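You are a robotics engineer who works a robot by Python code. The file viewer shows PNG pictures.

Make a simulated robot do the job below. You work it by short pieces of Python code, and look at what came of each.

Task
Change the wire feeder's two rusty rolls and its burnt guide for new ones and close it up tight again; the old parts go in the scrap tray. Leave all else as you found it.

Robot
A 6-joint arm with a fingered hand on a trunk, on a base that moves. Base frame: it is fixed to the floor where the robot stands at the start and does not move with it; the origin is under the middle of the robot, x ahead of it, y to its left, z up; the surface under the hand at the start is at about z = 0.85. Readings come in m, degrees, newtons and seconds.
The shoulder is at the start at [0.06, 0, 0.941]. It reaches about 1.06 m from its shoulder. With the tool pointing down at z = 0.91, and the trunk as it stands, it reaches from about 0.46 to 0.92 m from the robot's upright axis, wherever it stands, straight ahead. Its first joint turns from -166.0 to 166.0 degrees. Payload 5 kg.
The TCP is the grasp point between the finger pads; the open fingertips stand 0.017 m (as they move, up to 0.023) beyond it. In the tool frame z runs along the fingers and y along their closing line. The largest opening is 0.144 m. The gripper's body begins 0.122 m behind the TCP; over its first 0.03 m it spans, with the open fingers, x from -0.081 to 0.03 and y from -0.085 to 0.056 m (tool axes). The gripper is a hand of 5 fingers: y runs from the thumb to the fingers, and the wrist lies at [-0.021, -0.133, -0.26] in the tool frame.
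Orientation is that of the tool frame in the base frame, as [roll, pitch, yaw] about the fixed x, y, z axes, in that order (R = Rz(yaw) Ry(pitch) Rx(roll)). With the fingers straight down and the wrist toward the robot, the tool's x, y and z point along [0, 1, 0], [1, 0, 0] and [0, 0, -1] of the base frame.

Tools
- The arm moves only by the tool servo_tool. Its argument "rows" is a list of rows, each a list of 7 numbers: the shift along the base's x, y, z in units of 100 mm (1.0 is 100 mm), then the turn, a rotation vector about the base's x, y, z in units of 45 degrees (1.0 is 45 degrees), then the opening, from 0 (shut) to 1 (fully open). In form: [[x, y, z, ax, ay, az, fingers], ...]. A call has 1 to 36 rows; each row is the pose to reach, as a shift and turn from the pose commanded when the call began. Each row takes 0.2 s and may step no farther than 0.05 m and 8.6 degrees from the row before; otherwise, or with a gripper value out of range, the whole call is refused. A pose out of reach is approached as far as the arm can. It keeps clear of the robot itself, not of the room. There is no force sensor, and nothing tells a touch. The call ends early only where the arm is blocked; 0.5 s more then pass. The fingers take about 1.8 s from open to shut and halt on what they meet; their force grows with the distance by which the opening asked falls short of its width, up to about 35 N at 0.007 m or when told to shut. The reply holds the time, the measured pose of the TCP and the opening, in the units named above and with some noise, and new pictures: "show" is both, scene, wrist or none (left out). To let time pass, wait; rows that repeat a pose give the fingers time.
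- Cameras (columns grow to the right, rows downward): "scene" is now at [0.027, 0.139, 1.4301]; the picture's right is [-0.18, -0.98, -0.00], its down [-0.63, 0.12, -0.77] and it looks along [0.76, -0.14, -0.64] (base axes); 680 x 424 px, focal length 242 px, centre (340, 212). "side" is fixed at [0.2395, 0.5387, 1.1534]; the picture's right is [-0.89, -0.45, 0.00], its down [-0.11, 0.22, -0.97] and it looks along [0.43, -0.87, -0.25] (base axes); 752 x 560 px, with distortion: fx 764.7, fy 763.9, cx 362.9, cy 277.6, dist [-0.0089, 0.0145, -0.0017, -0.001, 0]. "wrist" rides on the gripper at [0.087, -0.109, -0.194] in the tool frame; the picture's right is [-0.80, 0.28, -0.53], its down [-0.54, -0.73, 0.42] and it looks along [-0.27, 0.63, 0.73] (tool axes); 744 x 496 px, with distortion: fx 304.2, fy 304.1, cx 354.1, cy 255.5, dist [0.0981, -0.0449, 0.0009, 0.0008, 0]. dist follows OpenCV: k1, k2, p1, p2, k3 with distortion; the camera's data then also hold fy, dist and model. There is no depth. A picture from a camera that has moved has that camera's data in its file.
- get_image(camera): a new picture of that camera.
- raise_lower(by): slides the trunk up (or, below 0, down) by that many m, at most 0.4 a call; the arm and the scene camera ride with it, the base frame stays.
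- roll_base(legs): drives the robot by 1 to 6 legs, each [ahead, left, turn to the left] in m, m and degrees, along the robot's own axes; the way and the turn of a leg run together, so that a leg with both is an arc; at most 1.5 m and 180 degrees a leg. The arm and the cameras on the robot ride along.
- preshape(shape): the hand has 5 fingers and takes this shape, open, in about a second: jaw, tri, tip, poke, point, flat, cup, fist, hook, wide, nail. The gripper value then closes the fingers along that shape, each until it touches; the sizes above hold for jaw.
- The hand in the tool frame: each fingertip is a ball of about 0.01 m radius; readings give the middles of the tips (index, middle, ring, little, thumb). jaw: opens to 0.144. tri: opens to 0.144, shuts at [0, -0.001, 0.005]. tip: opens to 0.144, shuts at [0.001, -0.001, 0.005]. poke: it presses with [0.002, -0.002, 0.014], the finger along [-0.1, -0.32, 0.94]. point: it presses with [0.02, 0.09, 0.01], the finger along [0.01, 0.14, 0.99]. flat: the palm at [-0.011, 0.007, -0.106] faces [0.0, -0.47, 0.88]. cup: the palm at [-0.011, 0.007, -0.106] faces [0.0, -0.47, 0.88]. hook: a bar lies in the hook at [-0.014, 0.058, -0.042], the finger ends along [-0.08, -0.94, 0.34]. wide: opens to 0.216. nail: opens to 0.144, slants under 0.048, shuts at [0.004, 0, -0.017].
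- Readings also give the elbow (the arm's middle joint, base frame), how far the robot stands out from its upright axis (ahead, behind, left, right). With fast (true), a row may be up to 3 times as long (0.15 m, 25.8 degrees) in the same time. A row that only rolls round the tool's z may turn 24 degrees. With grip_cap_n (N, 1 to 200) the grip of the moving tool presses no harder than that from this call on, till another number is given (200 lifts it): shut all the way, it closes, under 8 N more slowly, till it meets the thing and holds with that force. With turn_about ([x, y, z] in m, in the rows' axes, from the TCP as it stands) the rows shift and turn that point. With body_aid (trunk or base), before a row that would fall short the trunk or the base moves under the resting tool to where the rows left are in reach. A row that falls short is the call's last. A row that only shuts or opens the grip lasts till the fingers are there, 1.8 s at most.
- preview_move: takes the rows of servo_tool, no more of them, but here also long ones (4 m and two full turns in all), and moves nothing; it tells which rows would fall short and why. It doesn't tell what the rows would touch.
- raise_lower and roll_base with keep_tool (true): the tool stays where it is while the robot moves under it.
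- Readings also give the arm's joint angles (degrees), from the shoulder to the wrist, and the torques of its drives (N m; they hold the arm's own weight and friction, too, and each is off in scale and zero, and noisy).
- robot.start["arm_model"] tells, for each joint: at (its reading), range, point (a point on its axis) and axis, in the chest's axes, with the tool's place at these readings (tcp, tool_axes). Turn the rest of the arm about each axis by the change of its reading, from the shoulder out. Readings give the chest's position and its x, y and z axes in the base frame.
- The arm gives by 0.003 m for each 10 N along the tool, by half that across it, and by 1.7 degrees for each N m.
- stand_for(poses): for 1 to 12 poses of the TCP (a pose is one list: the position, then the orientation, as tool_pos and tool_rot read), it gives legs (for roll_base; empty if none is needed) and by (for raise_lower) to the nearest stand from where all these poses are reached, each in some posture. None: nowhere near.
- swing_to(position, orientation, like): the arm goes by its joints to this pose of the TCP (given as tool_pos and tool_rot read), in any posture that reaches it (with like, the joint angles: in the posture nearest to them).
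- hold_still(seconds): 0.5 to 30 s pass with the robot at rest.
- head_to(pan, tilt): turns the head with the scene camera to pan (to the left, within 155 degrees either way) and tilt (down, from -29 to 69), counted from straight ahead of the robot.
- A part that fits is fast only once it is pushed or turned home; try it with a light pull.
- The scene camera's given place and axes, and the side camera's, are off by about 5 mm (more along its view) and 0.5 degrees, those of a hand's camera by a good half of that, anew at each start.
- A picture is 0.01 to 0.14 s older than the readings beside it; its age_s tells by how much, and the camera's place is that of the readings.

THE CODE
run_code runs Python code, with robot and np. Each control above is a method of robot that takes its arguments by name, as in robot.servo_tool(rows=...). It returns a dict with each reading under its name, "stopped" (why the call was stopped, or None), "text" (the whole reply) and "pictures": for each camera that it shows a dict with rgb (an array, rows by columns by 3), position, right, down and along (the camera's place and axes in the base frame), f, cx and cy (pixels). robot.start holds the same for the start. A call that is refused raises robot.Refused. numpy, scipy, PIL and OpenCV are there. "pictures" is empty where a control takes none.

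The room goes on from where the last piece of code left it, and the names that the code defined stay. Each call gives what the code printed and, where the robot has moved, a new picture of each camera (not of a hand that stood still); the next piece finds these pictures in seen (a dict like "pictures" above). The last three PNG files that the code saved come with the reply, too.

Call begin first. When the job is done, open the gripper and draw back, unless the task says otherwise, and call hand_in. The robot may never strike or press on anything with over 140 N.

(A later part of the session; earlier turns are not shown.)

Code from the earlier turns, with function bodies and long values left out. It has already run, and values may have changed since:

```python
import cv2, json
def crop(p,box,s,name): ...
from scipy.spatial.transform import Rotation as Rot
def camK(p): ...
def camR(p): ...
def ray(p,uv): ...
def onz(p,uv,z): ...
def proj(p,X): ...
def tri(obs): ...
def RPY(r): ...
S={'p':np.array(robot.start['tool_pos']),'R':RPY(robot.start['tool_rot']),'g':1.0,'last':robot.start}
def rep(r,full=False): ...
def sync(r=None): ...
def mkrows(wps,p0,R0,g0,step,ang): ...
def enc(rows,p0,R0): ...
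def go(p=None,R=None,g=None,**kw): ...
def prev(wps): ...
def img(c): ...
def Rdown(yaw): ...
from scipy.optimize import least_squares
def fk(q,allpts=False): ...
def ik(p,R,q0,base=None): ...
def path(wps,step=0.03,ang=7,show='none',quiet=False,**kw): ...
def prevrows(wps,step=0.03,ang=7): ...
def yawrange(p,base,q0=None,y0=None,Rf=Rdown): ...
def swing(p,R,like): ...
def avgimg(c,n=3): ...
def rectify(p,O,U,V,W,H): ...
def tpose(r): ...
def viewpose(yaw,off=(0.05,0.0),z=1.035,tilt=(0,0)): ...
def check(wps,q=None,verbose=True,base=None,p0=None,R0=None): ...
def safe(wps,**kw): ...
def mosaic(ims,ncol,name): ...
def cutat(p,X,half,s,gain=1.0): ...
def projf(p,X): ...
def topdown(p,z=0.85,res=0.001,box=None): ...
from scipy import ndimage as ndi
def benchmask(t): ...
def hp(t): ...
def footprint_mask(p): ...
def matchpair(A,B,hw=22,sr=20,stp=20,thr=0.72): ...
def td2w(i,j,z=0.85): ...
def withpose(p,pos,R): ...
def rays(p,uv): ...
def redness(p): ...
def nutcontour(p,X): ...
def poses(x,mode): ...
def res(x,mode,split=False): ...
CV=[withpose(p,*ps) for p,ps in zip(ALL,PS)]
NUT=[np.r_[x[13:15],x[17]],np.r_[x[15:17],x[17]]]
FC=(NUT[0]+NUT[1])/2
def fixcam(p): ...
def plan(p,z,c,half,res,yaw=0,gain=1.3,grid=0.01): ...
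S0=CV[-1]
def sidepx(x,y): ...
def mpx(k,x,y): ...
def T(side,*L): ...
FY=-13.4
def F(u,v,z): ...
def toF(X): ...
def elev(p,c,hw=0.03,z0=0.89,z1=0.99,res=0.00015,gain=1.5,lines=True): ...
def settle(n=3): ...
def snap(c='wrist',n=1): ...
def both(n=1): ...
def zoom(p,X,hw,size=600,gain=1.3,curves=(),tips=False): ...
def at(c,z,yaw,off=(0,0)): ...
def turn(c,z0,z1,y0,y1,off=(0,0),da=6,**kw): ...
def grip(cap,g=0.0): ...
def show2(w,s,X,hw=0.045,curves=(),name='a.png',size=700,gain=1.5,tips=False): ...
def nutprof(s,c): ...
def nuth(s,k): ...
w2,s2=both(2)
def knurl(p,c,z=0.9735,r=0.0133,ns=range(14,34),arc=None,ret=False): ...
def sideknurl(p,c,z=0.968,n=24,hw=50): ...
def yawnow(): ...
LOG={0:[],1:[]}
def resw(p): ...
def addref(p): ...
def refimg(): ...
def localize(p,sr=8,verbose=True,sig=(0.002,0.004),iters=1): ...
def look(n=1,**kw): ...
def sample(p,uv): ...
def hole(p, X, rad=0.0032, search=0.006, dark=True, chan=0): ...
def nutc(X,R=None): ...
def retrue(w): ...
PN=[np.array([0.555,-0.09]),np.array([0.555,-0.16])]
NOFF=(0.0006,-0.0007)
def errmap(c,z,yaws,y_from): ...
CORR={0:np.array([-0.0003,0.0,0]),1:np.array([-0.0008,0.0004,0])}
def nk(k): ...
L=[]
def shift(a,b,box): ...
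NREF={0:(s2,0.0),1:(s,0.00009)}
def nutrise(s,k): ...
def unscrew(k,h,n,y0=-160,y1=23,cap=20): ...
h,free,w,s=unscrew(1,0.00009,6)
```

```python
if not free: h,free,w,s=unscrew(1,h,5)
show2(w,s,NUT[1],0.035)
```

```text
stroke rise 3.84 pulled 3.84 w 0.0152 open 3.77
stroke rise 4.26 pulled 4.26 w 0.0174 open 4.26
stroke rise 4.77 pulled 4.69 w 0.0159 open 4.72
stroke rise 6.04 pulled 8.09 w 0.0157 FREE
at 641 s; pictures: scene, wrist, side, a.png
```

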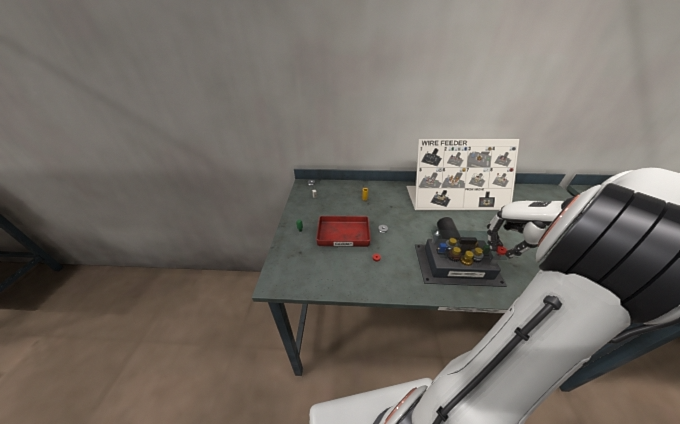

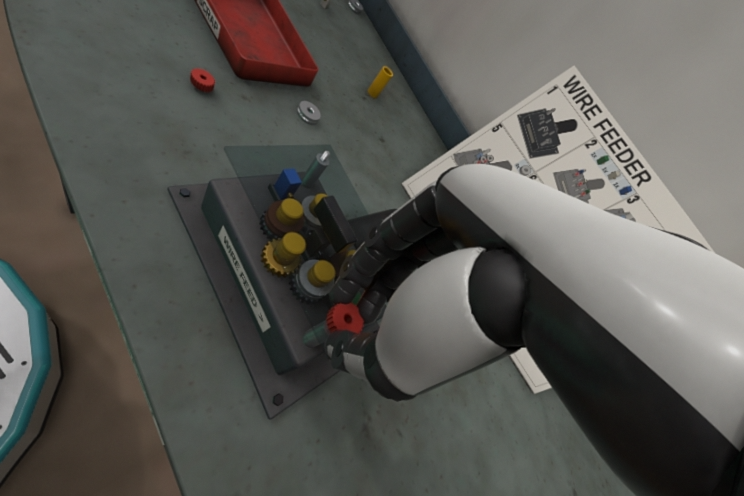

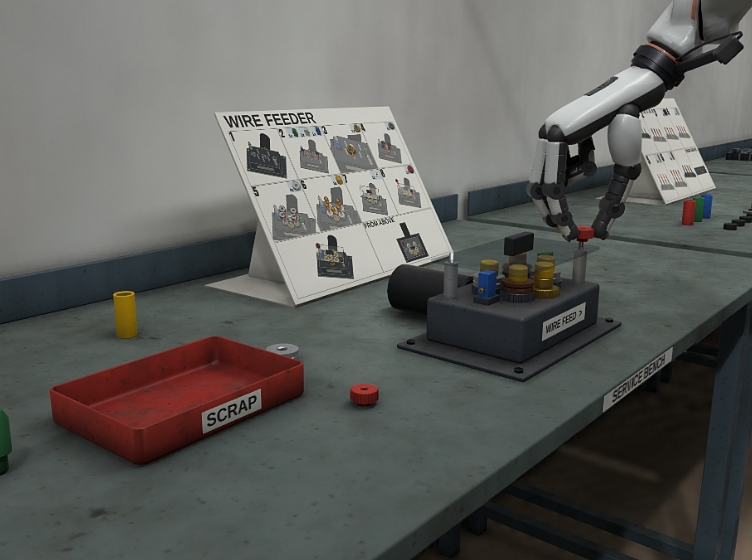

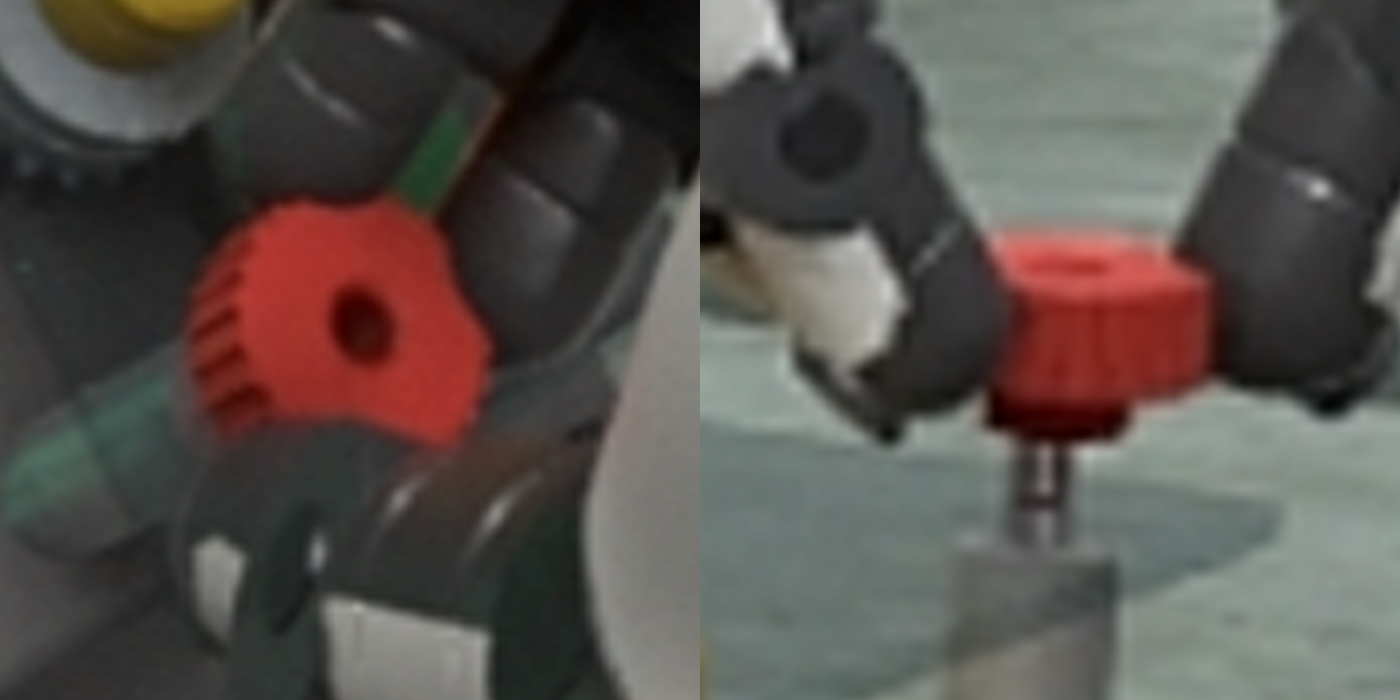

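```python
go(S['p']+[0,0,0.02],step=0.008,quiet=True)
w,s=look();Xn,sc=hole(w,np.r_[w['tp'][:2],w['tp'][2]-0.0018]);print('in hand',w['tR'].inv().apply(Xn-w['tp']),sc)
PN[1]=np.array([0.562,-0.015])
safe([(S['p']+[0,0,0.03],None,None),(*at((0.52,-0.2),1.03,5),None),(*at(PN[1],1.0,5),None),(*at(PN[1],0.885,5),None)])
go(*at(PN[1],0.872,5),step=0.005,quiet=True);w,s=look()
go(S['p']+[0,0,0.8675-w['tp'][2]],step=0.002);settle();w,s=look()
go(g=0.28);go(S['p']+[0,0,0.04],step=0.01)
w2_,s2_=look();PNR,sc=hole(w2_,np.r_[PN[1],0.8655]);print(PNR,sc)
mosaic([zoom(p,PNR,0.04,500,1.5) for p in(s,w2_,s2_)],3,'a.png')
```

```text
loc n=409 res=0.07px true-read [ 0.2 -0.5 -0.3] true-cmd [-1.  -0.6 -0.9] [-0.14  0.19  0.22]
in hand [0.0013 0.0003 0.0018] 48.60683822631836
t=648.0 pos=[0.5614, -0.0129, 0.8852] rot=[-180.0, 0.0, 95.1] w=0.0143 stop=None J=[7.3, 0.6, 0.0, 131.8, 30.1, 15.7, -47.3]
loc n=228 res=0.10px true-read [-3.3  2.1 -0.4] true-cmd [-4.5  2.  -0.6] [0.11 0.06 0.22]
t=650.1 pos=[0.5607, -0.0145, 0.8692] rot=[-180.0, -0.1, 95.1] w=0.0146 stop=None J=[7.5, 2.6, 0.0, 132.5, 38.5, 13.3, -54.7]
loc n=188 res=0.12px true-read [-3.   1.4 -1.4] true-cmd [-4.4  1.8 -0.3] [0.14 0.05 0.22]
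t=653.0 pos=[0.5603, -0.0143, 0.8692] rot=[-180.0, 0.0, 95.1] w=0.0384 stop=None J=[7.5, 2.5, 0.0, 132.6, 38.7, 13.2, -54.9]
t=654.2 pos=[0.5624, -0.0145, 0.9085] rot=[179.9, 0.0, 95.1] w=0.0388 stop=None J=[7.4, -1.7, 0.0, 130.5, 22.5, 19.2, -41.2]
loc n=214 res=0.10px true-read [-3.9  1.5 -0.4] true-cmd [-3.4  2.  -0.4] [0.14 0.05 0.21]
[ 0.5577 -0.0118  0.8655] 46.95390319824219
at 655 s; pictures: scene, wrist, side, a.png
```

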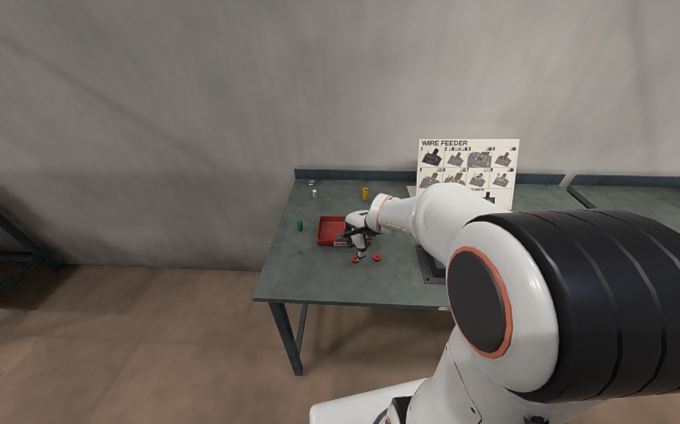

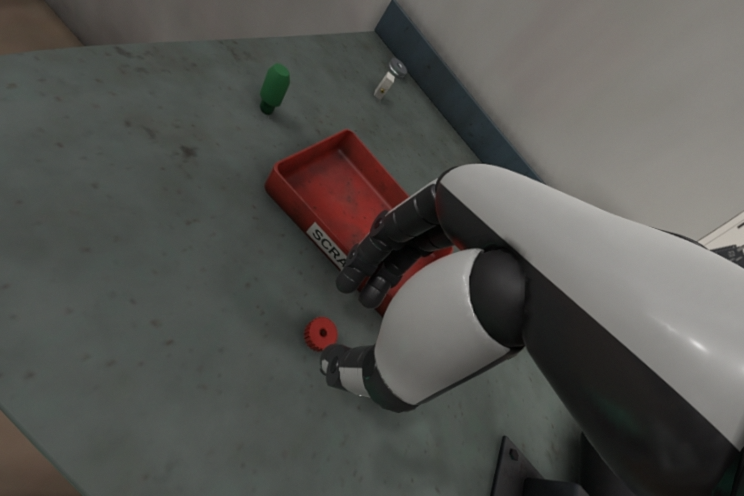

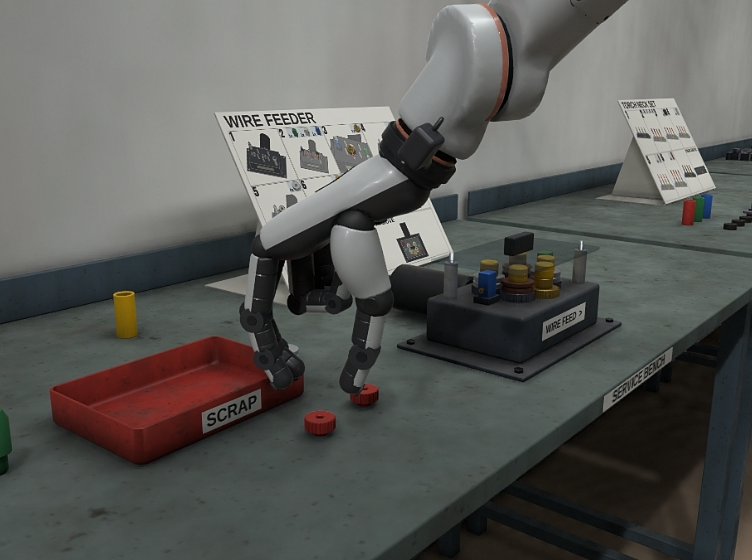

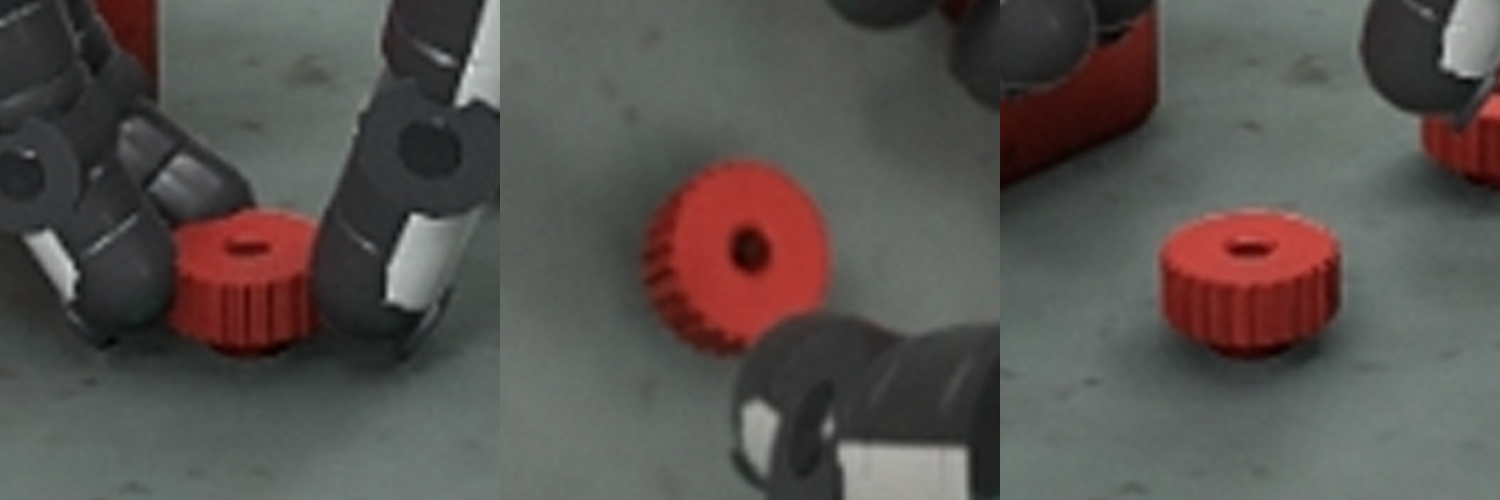

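```python
safe([(S['p']+[0,0,0.12],None,None),(*viewpose(FY,(0.09,0.0),1.03),None)])
wA,sA=look(2)
safe([(*at(FC,1.03,FY),None)]);go(g=0.22);go(*at(FC,1.0,FY),quiet=True)
wB,sB=look(2)
mosaic([plan(p,0.957,FC,0.11,0.00025,FY) for p in(wA,CV[5])],2,'a.png')
```

```text
t=659.1 pos=[0.457, -0.4459, 1.0307] rot=[-179.9, -0.1, 76.7] w=0.0388 stop=None J=[59.0, 11.1, 0.0, 96.9, 18.8, 58.3, -78.7]
loc n=224 res=0.05px true-read [-0.1 -0.5 -1.3] true-cmd [-2.1 -0.9 -0.5] [0.1  0.09 0.22]
t=660.8 pos=[0.4776, -0.3571, 1.03] rot=[-179.9, 0.3, 76.7] w=0.0388 stop=None J=[50.6, 1.4, 0.0, 108.4, 18.1, 51.0, -68.8]
t=661.7 pos=[0.4783, -0.3574, 1.0306] rot=[-179.9, 0.0, 76.8] w=0.0316 stop=None J=[50.8, 1.6, 0.0, 108.2, 18.3, 51.3, -69.1]
loc n=274 res=0.06px true-read [-0.6 -0.  -0.3] true-cmd [-1.5  0.1  0. ] [0.05 0.1  0.19]
at 663 s; pictures: scene, wrist, side, a.png
```

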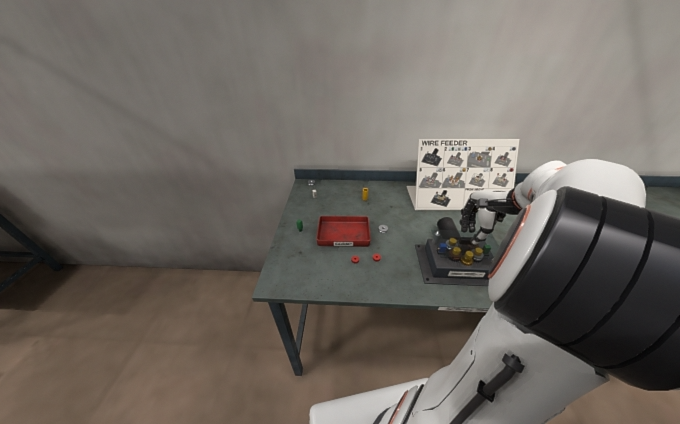

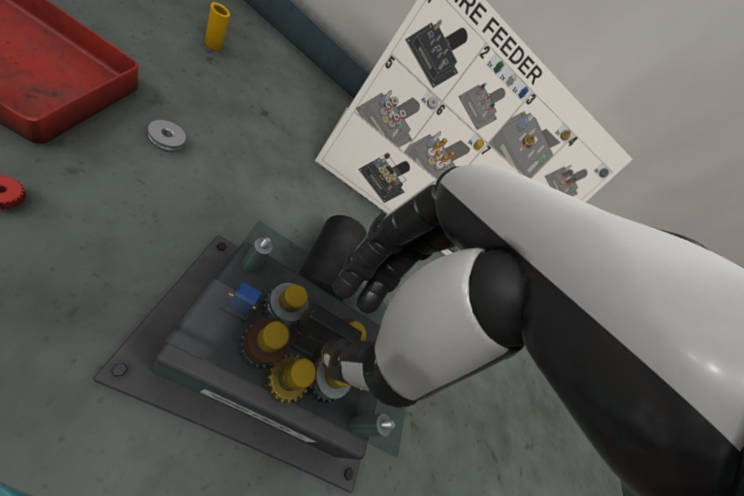

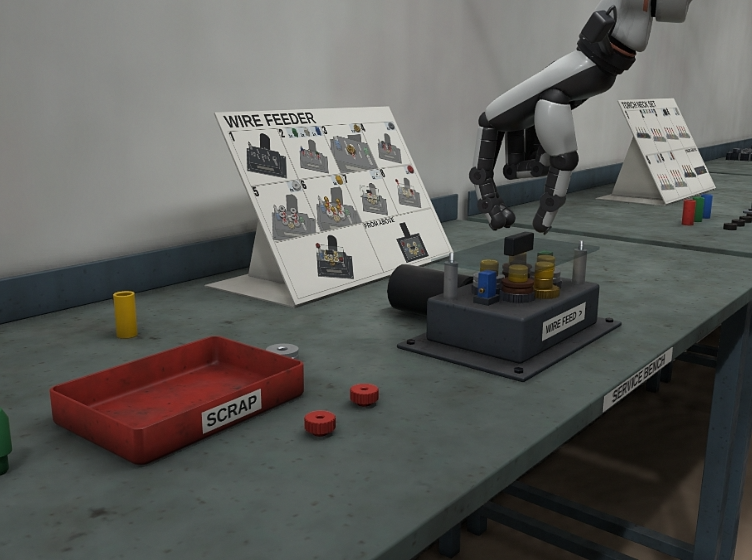

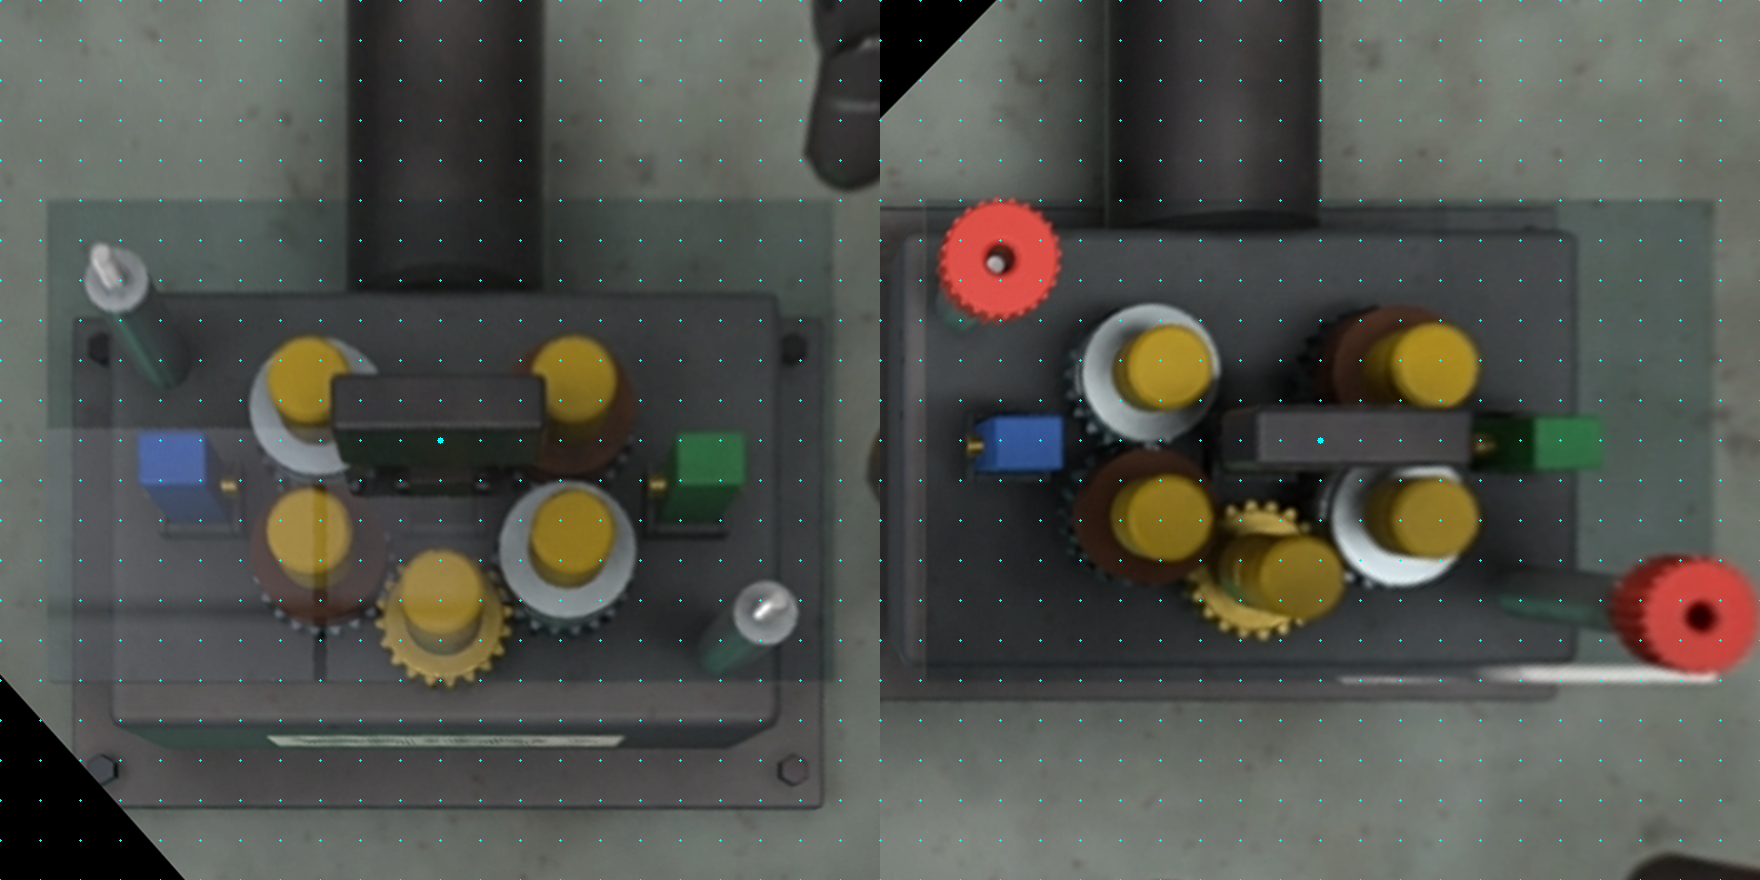

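```python
def edgefit(views,model,x0,free,srs=(4,2.5,1.5),minc=3.0,prior=None,verbose=True,scale=None):
    """model(x,p)-> (pts Nx3, tangents Nx3); a fixed N per view; fits the free parameters to picture edges"""
    x=np.array(x0,float);free=list(free)
    for sr in srs:
        obs=[]
        for p in views:
            P_,T_,vis=model(x,p);uv=projf(p,P_);t=projf(p,P_+1e-4*T_)-uv;t/=np.maximum(np.linalg.norm(t,axis=1,keepdims=True),1e-9);n=np.c_[-t[:,1],t[:,0]]
            ok=vis&(uv[:,0]>6)&(uv[:,1]>6)&(uv[:,0]<p['rgb'].shape[1]-6)&(uv[:,1]<p['rgb'].shape[0]-6)
            ds=np.arange(-sr-1,sr+1.01,0.25)
            prof=np.mean([sample(p,uv[:,None]+ds[None,:,None]*n[:,None]+a*t[:,None]) for a in(-1,0,1)],0)
            g=np.linalg.norm(ndi.gaussian_filter1d(prof,2.0,axis=1,order=1),axis=2)*4
            gw=g[:,4:-4]*np.exp(-0.5*(ds[4:-4]/(sr*1.2))**2);i=gw.argmax(1)+4
            # climb to the true local maximum
            for _ in range(3):
                r_=np.arange(len(i));i=np.clip(i+(g[r_,np.minimum(i+1,len(ds)-1)]>g[r_,i])-1*(g[r_,i-1]>g[r_,i]),1,len(ds)-2)
            a,b,c=g[r_,i-1],g[r_,i],g[r_,i+1];ok&=(b>=a)&(b>=c)&(b>minc)&(np.abs(ds[i])<=sr)
            d=ds[i]+0.25*(a-c)/2/np.minimum(a-2*b+c,-1e-9)
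            obs.append((p,ok,uv+d[:,None]*n,n))
        def f(y):
            xx=x.copy();xx[free]=y;out=[]
            for p,ok,e,n in obs:
                out.append((((projf(p,model(xx,p)[0])-e)*n).sum(1))[ok]/0.3)
            if prior is not None:out.append((xx[free]-np.array(x0)[free])/np.array(prior)[free])
            return np.concatenate(out)
        s=least_squares(f,x[free],loss='cauchy',x_scale=1e-3 if scale is None else np.array(scale)[free],diff_step=None);x[free]=s.x
    if verbose:print('edgefit n=%d med=%.2fpx inl=%.2f'%(len(s.fun),np.median(np.abs(s.fun))*.3,(np.abs(s.fun)<2).mean()))
    return x
def seg(a,b,n):
    a,b=np.array(a,float),np.array(b,float);t=(np.arange(n)+.5)/n;return a+t[:,None]*(b-a),np.tile((b-a)/np.linalg.norm(b-a),(n,1))
def Rof(x): # x[3]=yaw deg, x[4:6]=tilt about world x,y (deg); columns u,v,z
    return (Rot.from_rotvec([x[4],x[5],0],degrees=True)*Rot.from_euler('z',x[3]-90,degrees=True)).as_matrix()
def handmask(p):
    if p['cam']!='wrist':return None
    m=np.zeros(p['rgb'].shape[:2],np.uint8)
    cv2.fillPoly(m,[np.array([(325,290),(345,245),(380,205),(440,160),(500,158),(744,255),(744,496),(620,496),(520,365),(410,418),(370,405),(318,385),(318,340),(372,335),(385,305),(360,312)])],1);return m
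def unocc(p,P_):
    m=handmask(p)
    if m is None:return np.ones(len(P_),bool)
    uv=projf(p,P_).round().astype(int);return m[np.clip(uv[:,1],0,495),np.clip(uv[:,0],0,743)]==0
def cover_model(x,p):
    a,b=x[6],x[7];c=[(-a,-b,0),(a,-b,0),(a,b,0),(-a,b,0)];L=[seg(c[i],c[(i+1)%4],60 if i%2==0 else 40) for i in range(4)]
    R=Rof(x);P_=np.concatenate([l[0] for l in L])@R.T+x[:3];return P_,np.concatenate([l[1] for l in L])@R.T,unocc(p,P_)
SC=[1e-3]*3+[.3]*3+[1e-3]*10
xc=edgefit([wA,wB,CV[0],CV[1],CV[2],CV[4],CV[5],CV[6]],cover_model,[FC[0],FC[1],0.957,FY,0,0,0.098,0.06],[0,1,2,3,6,7],minc=1.5,scale=SC);print(xc);COV0=xc.copy()
for p in(wA,wB):print(edgefit([p],cover_model,xc,[0,1,3],minc=1.5,scale=SC))
go(*at(FC+[0.0015,0,0],0.9755,FY,(0,-0.001)),step=0.008);settle()
grip(25);wC0,sC0=look(2)
go(S['p']+[0,0,0.004],step=0.002);go(S['p']+[0,0,0.016],step=0.004)
wC,sC=look(2)
x0=xc.copy();x0[2]+=0.02
x1=edgefit([wC],cover_model,x0,[0,1,2,3,4,5],minc=1.5,scale=SC);print(x1)
show2(wC,sC,x1[:3],0.125,[cover_model(x1,wC)[0]],size=900)
```

```text
edgefit n=1393 med=0.17px inl=0.89
[  0.4793  -0.3576   0.9566 -13.4623   0.       0.       0.0985   0.0603]
edgefit n=188 med=0.16px inl=0.96
[  0.4793  -0.3577   0.9566 -13.466    0.       0.       0.0985   0.0603]
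edgefit n=132 med=0.15px inl=0.87
[  0.4792  -0.3577   0.9566 -13.4597   0.       0.       0.0985   0.0603]
t=664.2 pos=[0.48, -0.3583, 0.9761] rot=[-179.8, 0.0, 76.8] w=0.0298 stop=None J=[50.6, 4.6, 0.0, 112.7, 25.1, 44.0, -73.1]
grip w 0.0061 tips [0.0124, 0.013, 0.0055] [-0.011, 0.0126, 0.0055] [0.0002, -0.0163, 0.0042]
loc n=258 res=0.06px true-read [-0.4  1.  -0.5] true-cmd [-1.8 -0.1 -0.1] [0.1  0.07 0.14]
t=668.4 pos=[0.4802, -0.3588, 0.9809] rot=[-179.8, 0.0, 76.7] w=0.0065 stop=None J=[50.6, 4.4, 0.0, 112.4, 24.7, 44.3, -72.8]
t=669.6 pos=[0.4799, -0.3576, 0.996] rot=[-179.9, 0.0, 76.8] w=0.0066 stop=None J=[50.6, 3.4, 0.0, 111.1, 22.3, 46.6, -71.3]
loc n=283 res=0.06px true-read [ 0.1  0.4 -0.1] true-cmd [-1.7  0.4  0.3] [0.04 0.09 0.19]
edgefit n=133 med=0.14px inl=0.80
[  0.4789  -0.3572   0.9777 -12.2292  -0.0623   0.4622   0.0985   0.0603]
at 670 s; pictures: scene, wrist, side, a.png
```

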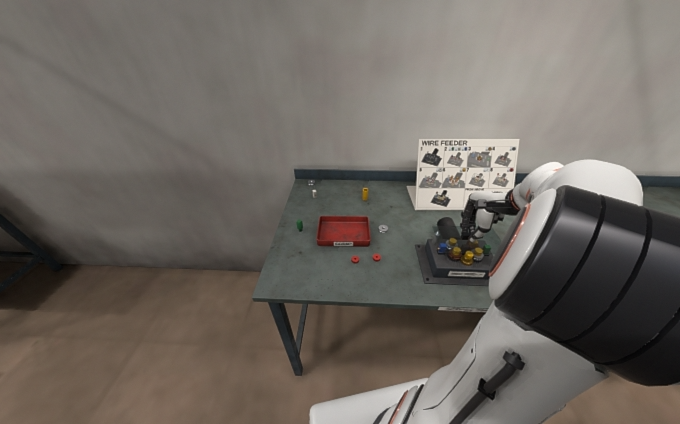

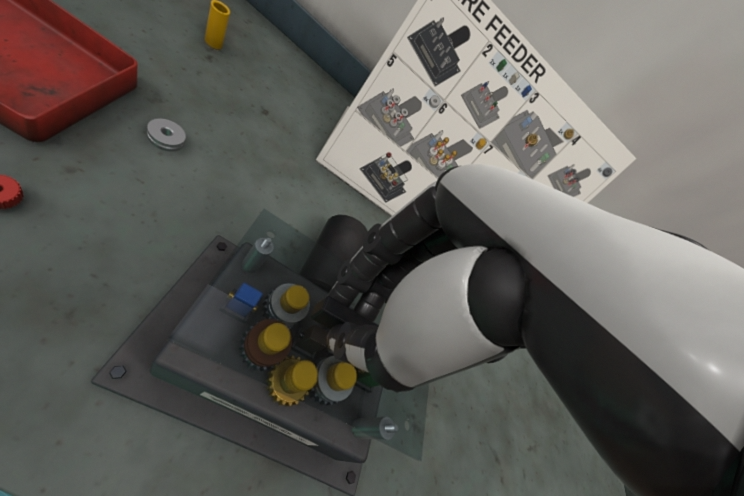

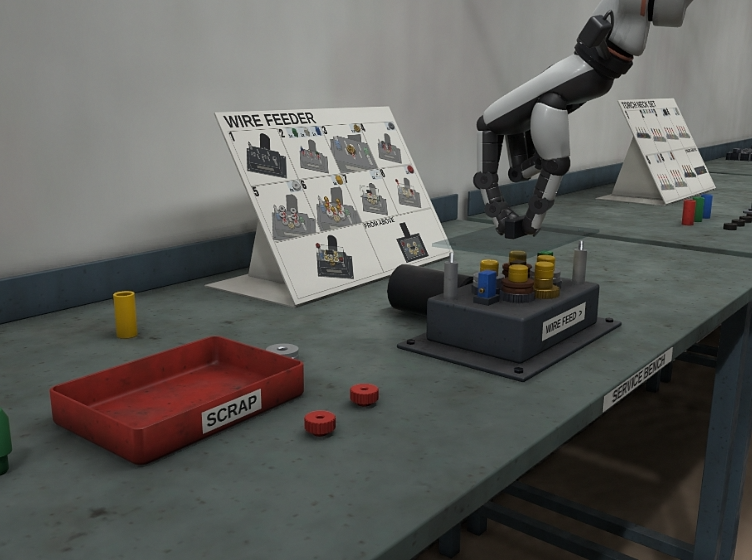

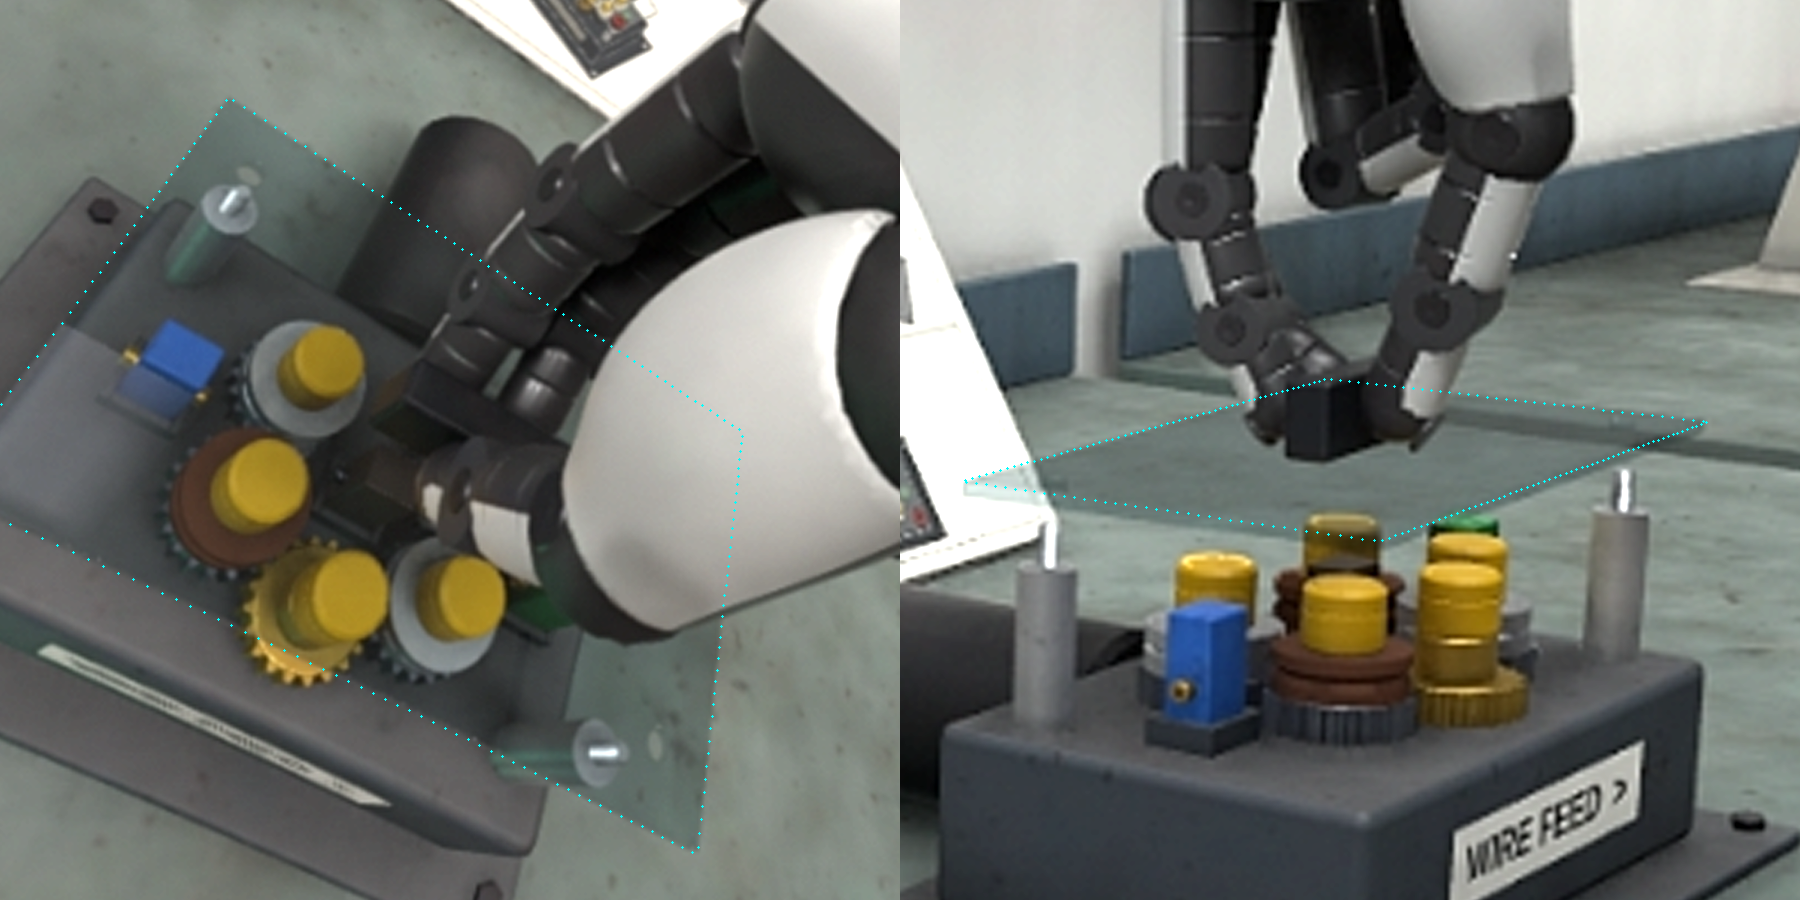

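```python
def inhand(x,w): return w['tR'].inv().apply(x[:3]-w['tp']), w['tR'].inv()*Rot.from_matrix(Rof(x))
def fromhand(ih,w,x):
    x=np.array(x,float);x[:3]=w['tp']+w['tR'].apply(ih[0]);R=(w['tR']*ih[1]).as_matrix()
    z=R[:,2];x[4]=np.degrees(-z[1]);x[5]=np.degrees(z[0]);Rz=Rot.from_rotvec([x[4],x[5],0],degrees=True).inv().as_matrix()@R
    x[3]=np.degrees(np.arctan2(Rz[1,1],Rz[0,1]));return x
ihc=inhand(x1,wC);print(ihc[0])
PCOV=np.array([0.46,-0.64])
safe([(S['p']+[0,0,0.02],None,None),(*at(PCOV,1.016,FY),None)])
check([(*at(PCOV,0.872,FY),None)])
go(*at(PCOV,0.89,FY),step=0.02)
w,s=look(2);x2=edgefit([w],cover_model,fromhand(ihc,w,x1),[0,1,2,3,4,5],minc=1.5,scale=SC);print(x2,inhand(x2,w)[0])
show2(w,s,x2[:3],0.125,[cover_model(x2,w)[0]],size=700)
```

```text
[-0.0001 -0.0011  0.0181]
t=672.9 pos=[0.4598, -0.6399, 1.0156] rot=[-179.8, -0.2, 76.7] w=0.0066 stop=None J=[67.2, 43.3, 0.0, 51.3, 10.4, 77.4, -84.2]
ok err 0.0000 jump 5 min [ 67.  43.   0.  51.  10.  60. -90.] max [ 67.  48.   0.  64.  23.  77. -84.]
t=675.5 pos=[0.4593, -0.6385, 0.891] rot=[-179.8, 0.0, 76.8] w=0.0066 stop=None J=[67.2, 46.2, 0.0, 64.1, 21.2, 61.4, -89.5]
loc n=97 res=0.09px true-read [ 1.  -1.5 -1.1] true-cmd [ 0.5  0.  -0.2] [0.12 0.17 0.21]
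edgefit n=136 med=0.06px inl=0.99
[  0.4592  -0.6398   0.8719 -12.1466   0.1457   0.6249   0.0985   0.0603] [-0.0002 -0.0012  0.0179]
at 676 s; pictures: scene, wrist, side, a.png
```

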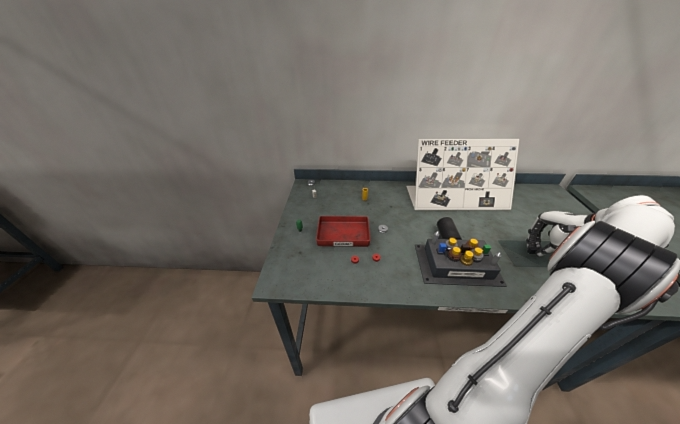

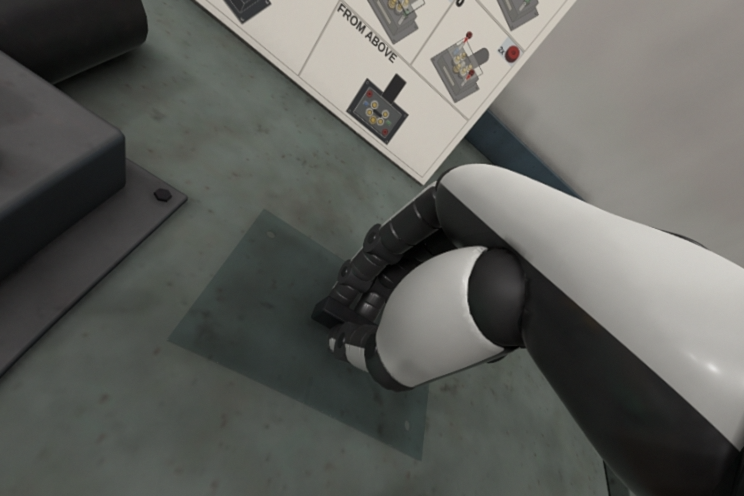

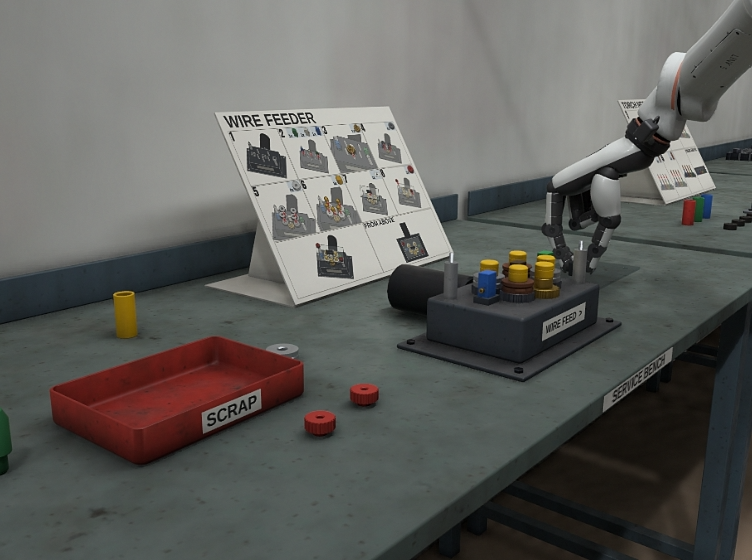

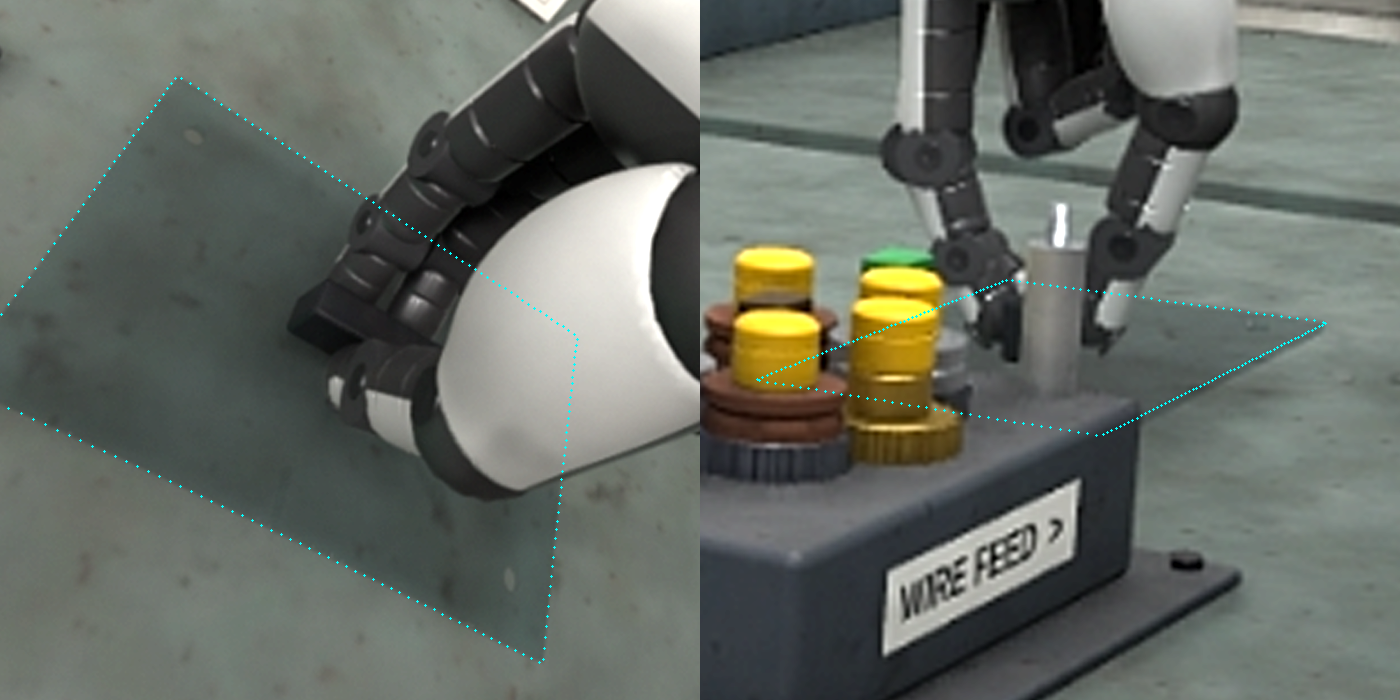

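```python
print('holes',[ (Rof(x2).T@(hole(w,x2[:3]+Rof(x2)@np.array([sg*0.0824,-sg*0.0422,0]),0.003,0.003,dark=False,chan=1)[0]-x2[:3])) for sg in(-1,1)])
go(S['p']-[0,0,0.014],step=0.005,quiet=True);settle();go(S['p']-[0,0,0.0045],step=0.002,quiet=True);settle()
go(g=0.22);go(S['p']+[0,0,0.04],step=0.01,quiet=True)
w,s=look(2);x3=x2.copy();x3[2]=0.8535;x3[4:6]=0
x3=edgefit([w],cover_model,x3,[0,1,2,3],minc=1.5,scale=SC);print(x3);COVB=x3.copy()
safe([(S['p']+[0,0,0.11],None,None)])
robot.preshape(shape='tip');S['g']=1;go(g=0.4)
OV=[]
for a in[(FY,(0.11,-0.06),0.99),(FY,(0.09,0.03),0.99),(-60,(0.09,0.0),0.99),(-103.4,(0.085,-0.05),0.99)]:
    safe([(*viewpose(*a),None)],quiet=True);w,s=look(2);OV.append(w)
SO=s
mosaic([zoom(p,F(0,0,0.93),0.075,800,1.6) for p in OV],2,'a.png')
```

```text
holes [array([-0.0825,  0.041 , -0.    ]), array([ 0.0809, -0.0421,  0.    ])]
t=680.9 pos=[0.4581, -0.6396, 0.8721] rot=[-179.8, -0.1, 76.8] w=0.0318 stop=None J=[67.2, 47.4, 0.0, 64.6, 22.5, 59.9, -90.4]
loc n=106 res=0.11px true-read [ 2.2 -1.4 -0.1] true-cmd [ 0.8 -0.7 -0.2] [0.16 0.17 0.21]
edgefit n=142 med=0.13px inl=0.97
[  0.4592  -0.6403   0.8543 -12.7356   0.       0.       0.0985   0.0603]
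t=683.9 pos=[0.4589, -0.6392, 1.022] rot=[-179.8, 0.0, 76.8] w=0.0318 stop=None J=[67.2, 42.8, 0.0, 51.1, 10.2, 77.8, -84.1]
t=686.8 pos=[0.4589, -0.6393, 1.0216] rot=[-179.8, -0.1, 76.8] w=0.0556 stop=None J=[67.2, 42.9, 0.0, 51.1, 10.1, 77.8, -84.1]
loc n=171 res=0.05px true-read [-1.3  1.1  0.5] true-cmd [-1.3  0.3  0.6] [0.09 0.12 0.23]
loc n=157 res=0.05px true-read [ 0.7 -1.8 -0.8] true-cmd [-1.1  0.7 -0.6] [0.04 0.04 0.19]
loc n=148 res=0.06px true-read [-0.2  0.5  0.2] true-cmd [-0.9  1.   0.6] [0.13 0.14 0.15]
loc n=189 res=0.06px true-read [ 0.4 -1.   0. ] true-cmd [-1.1 -0.4 -0.4] [-0.14  0.2   0.15]
at 696 s; pictures: scene, wrist, side, a.png
```

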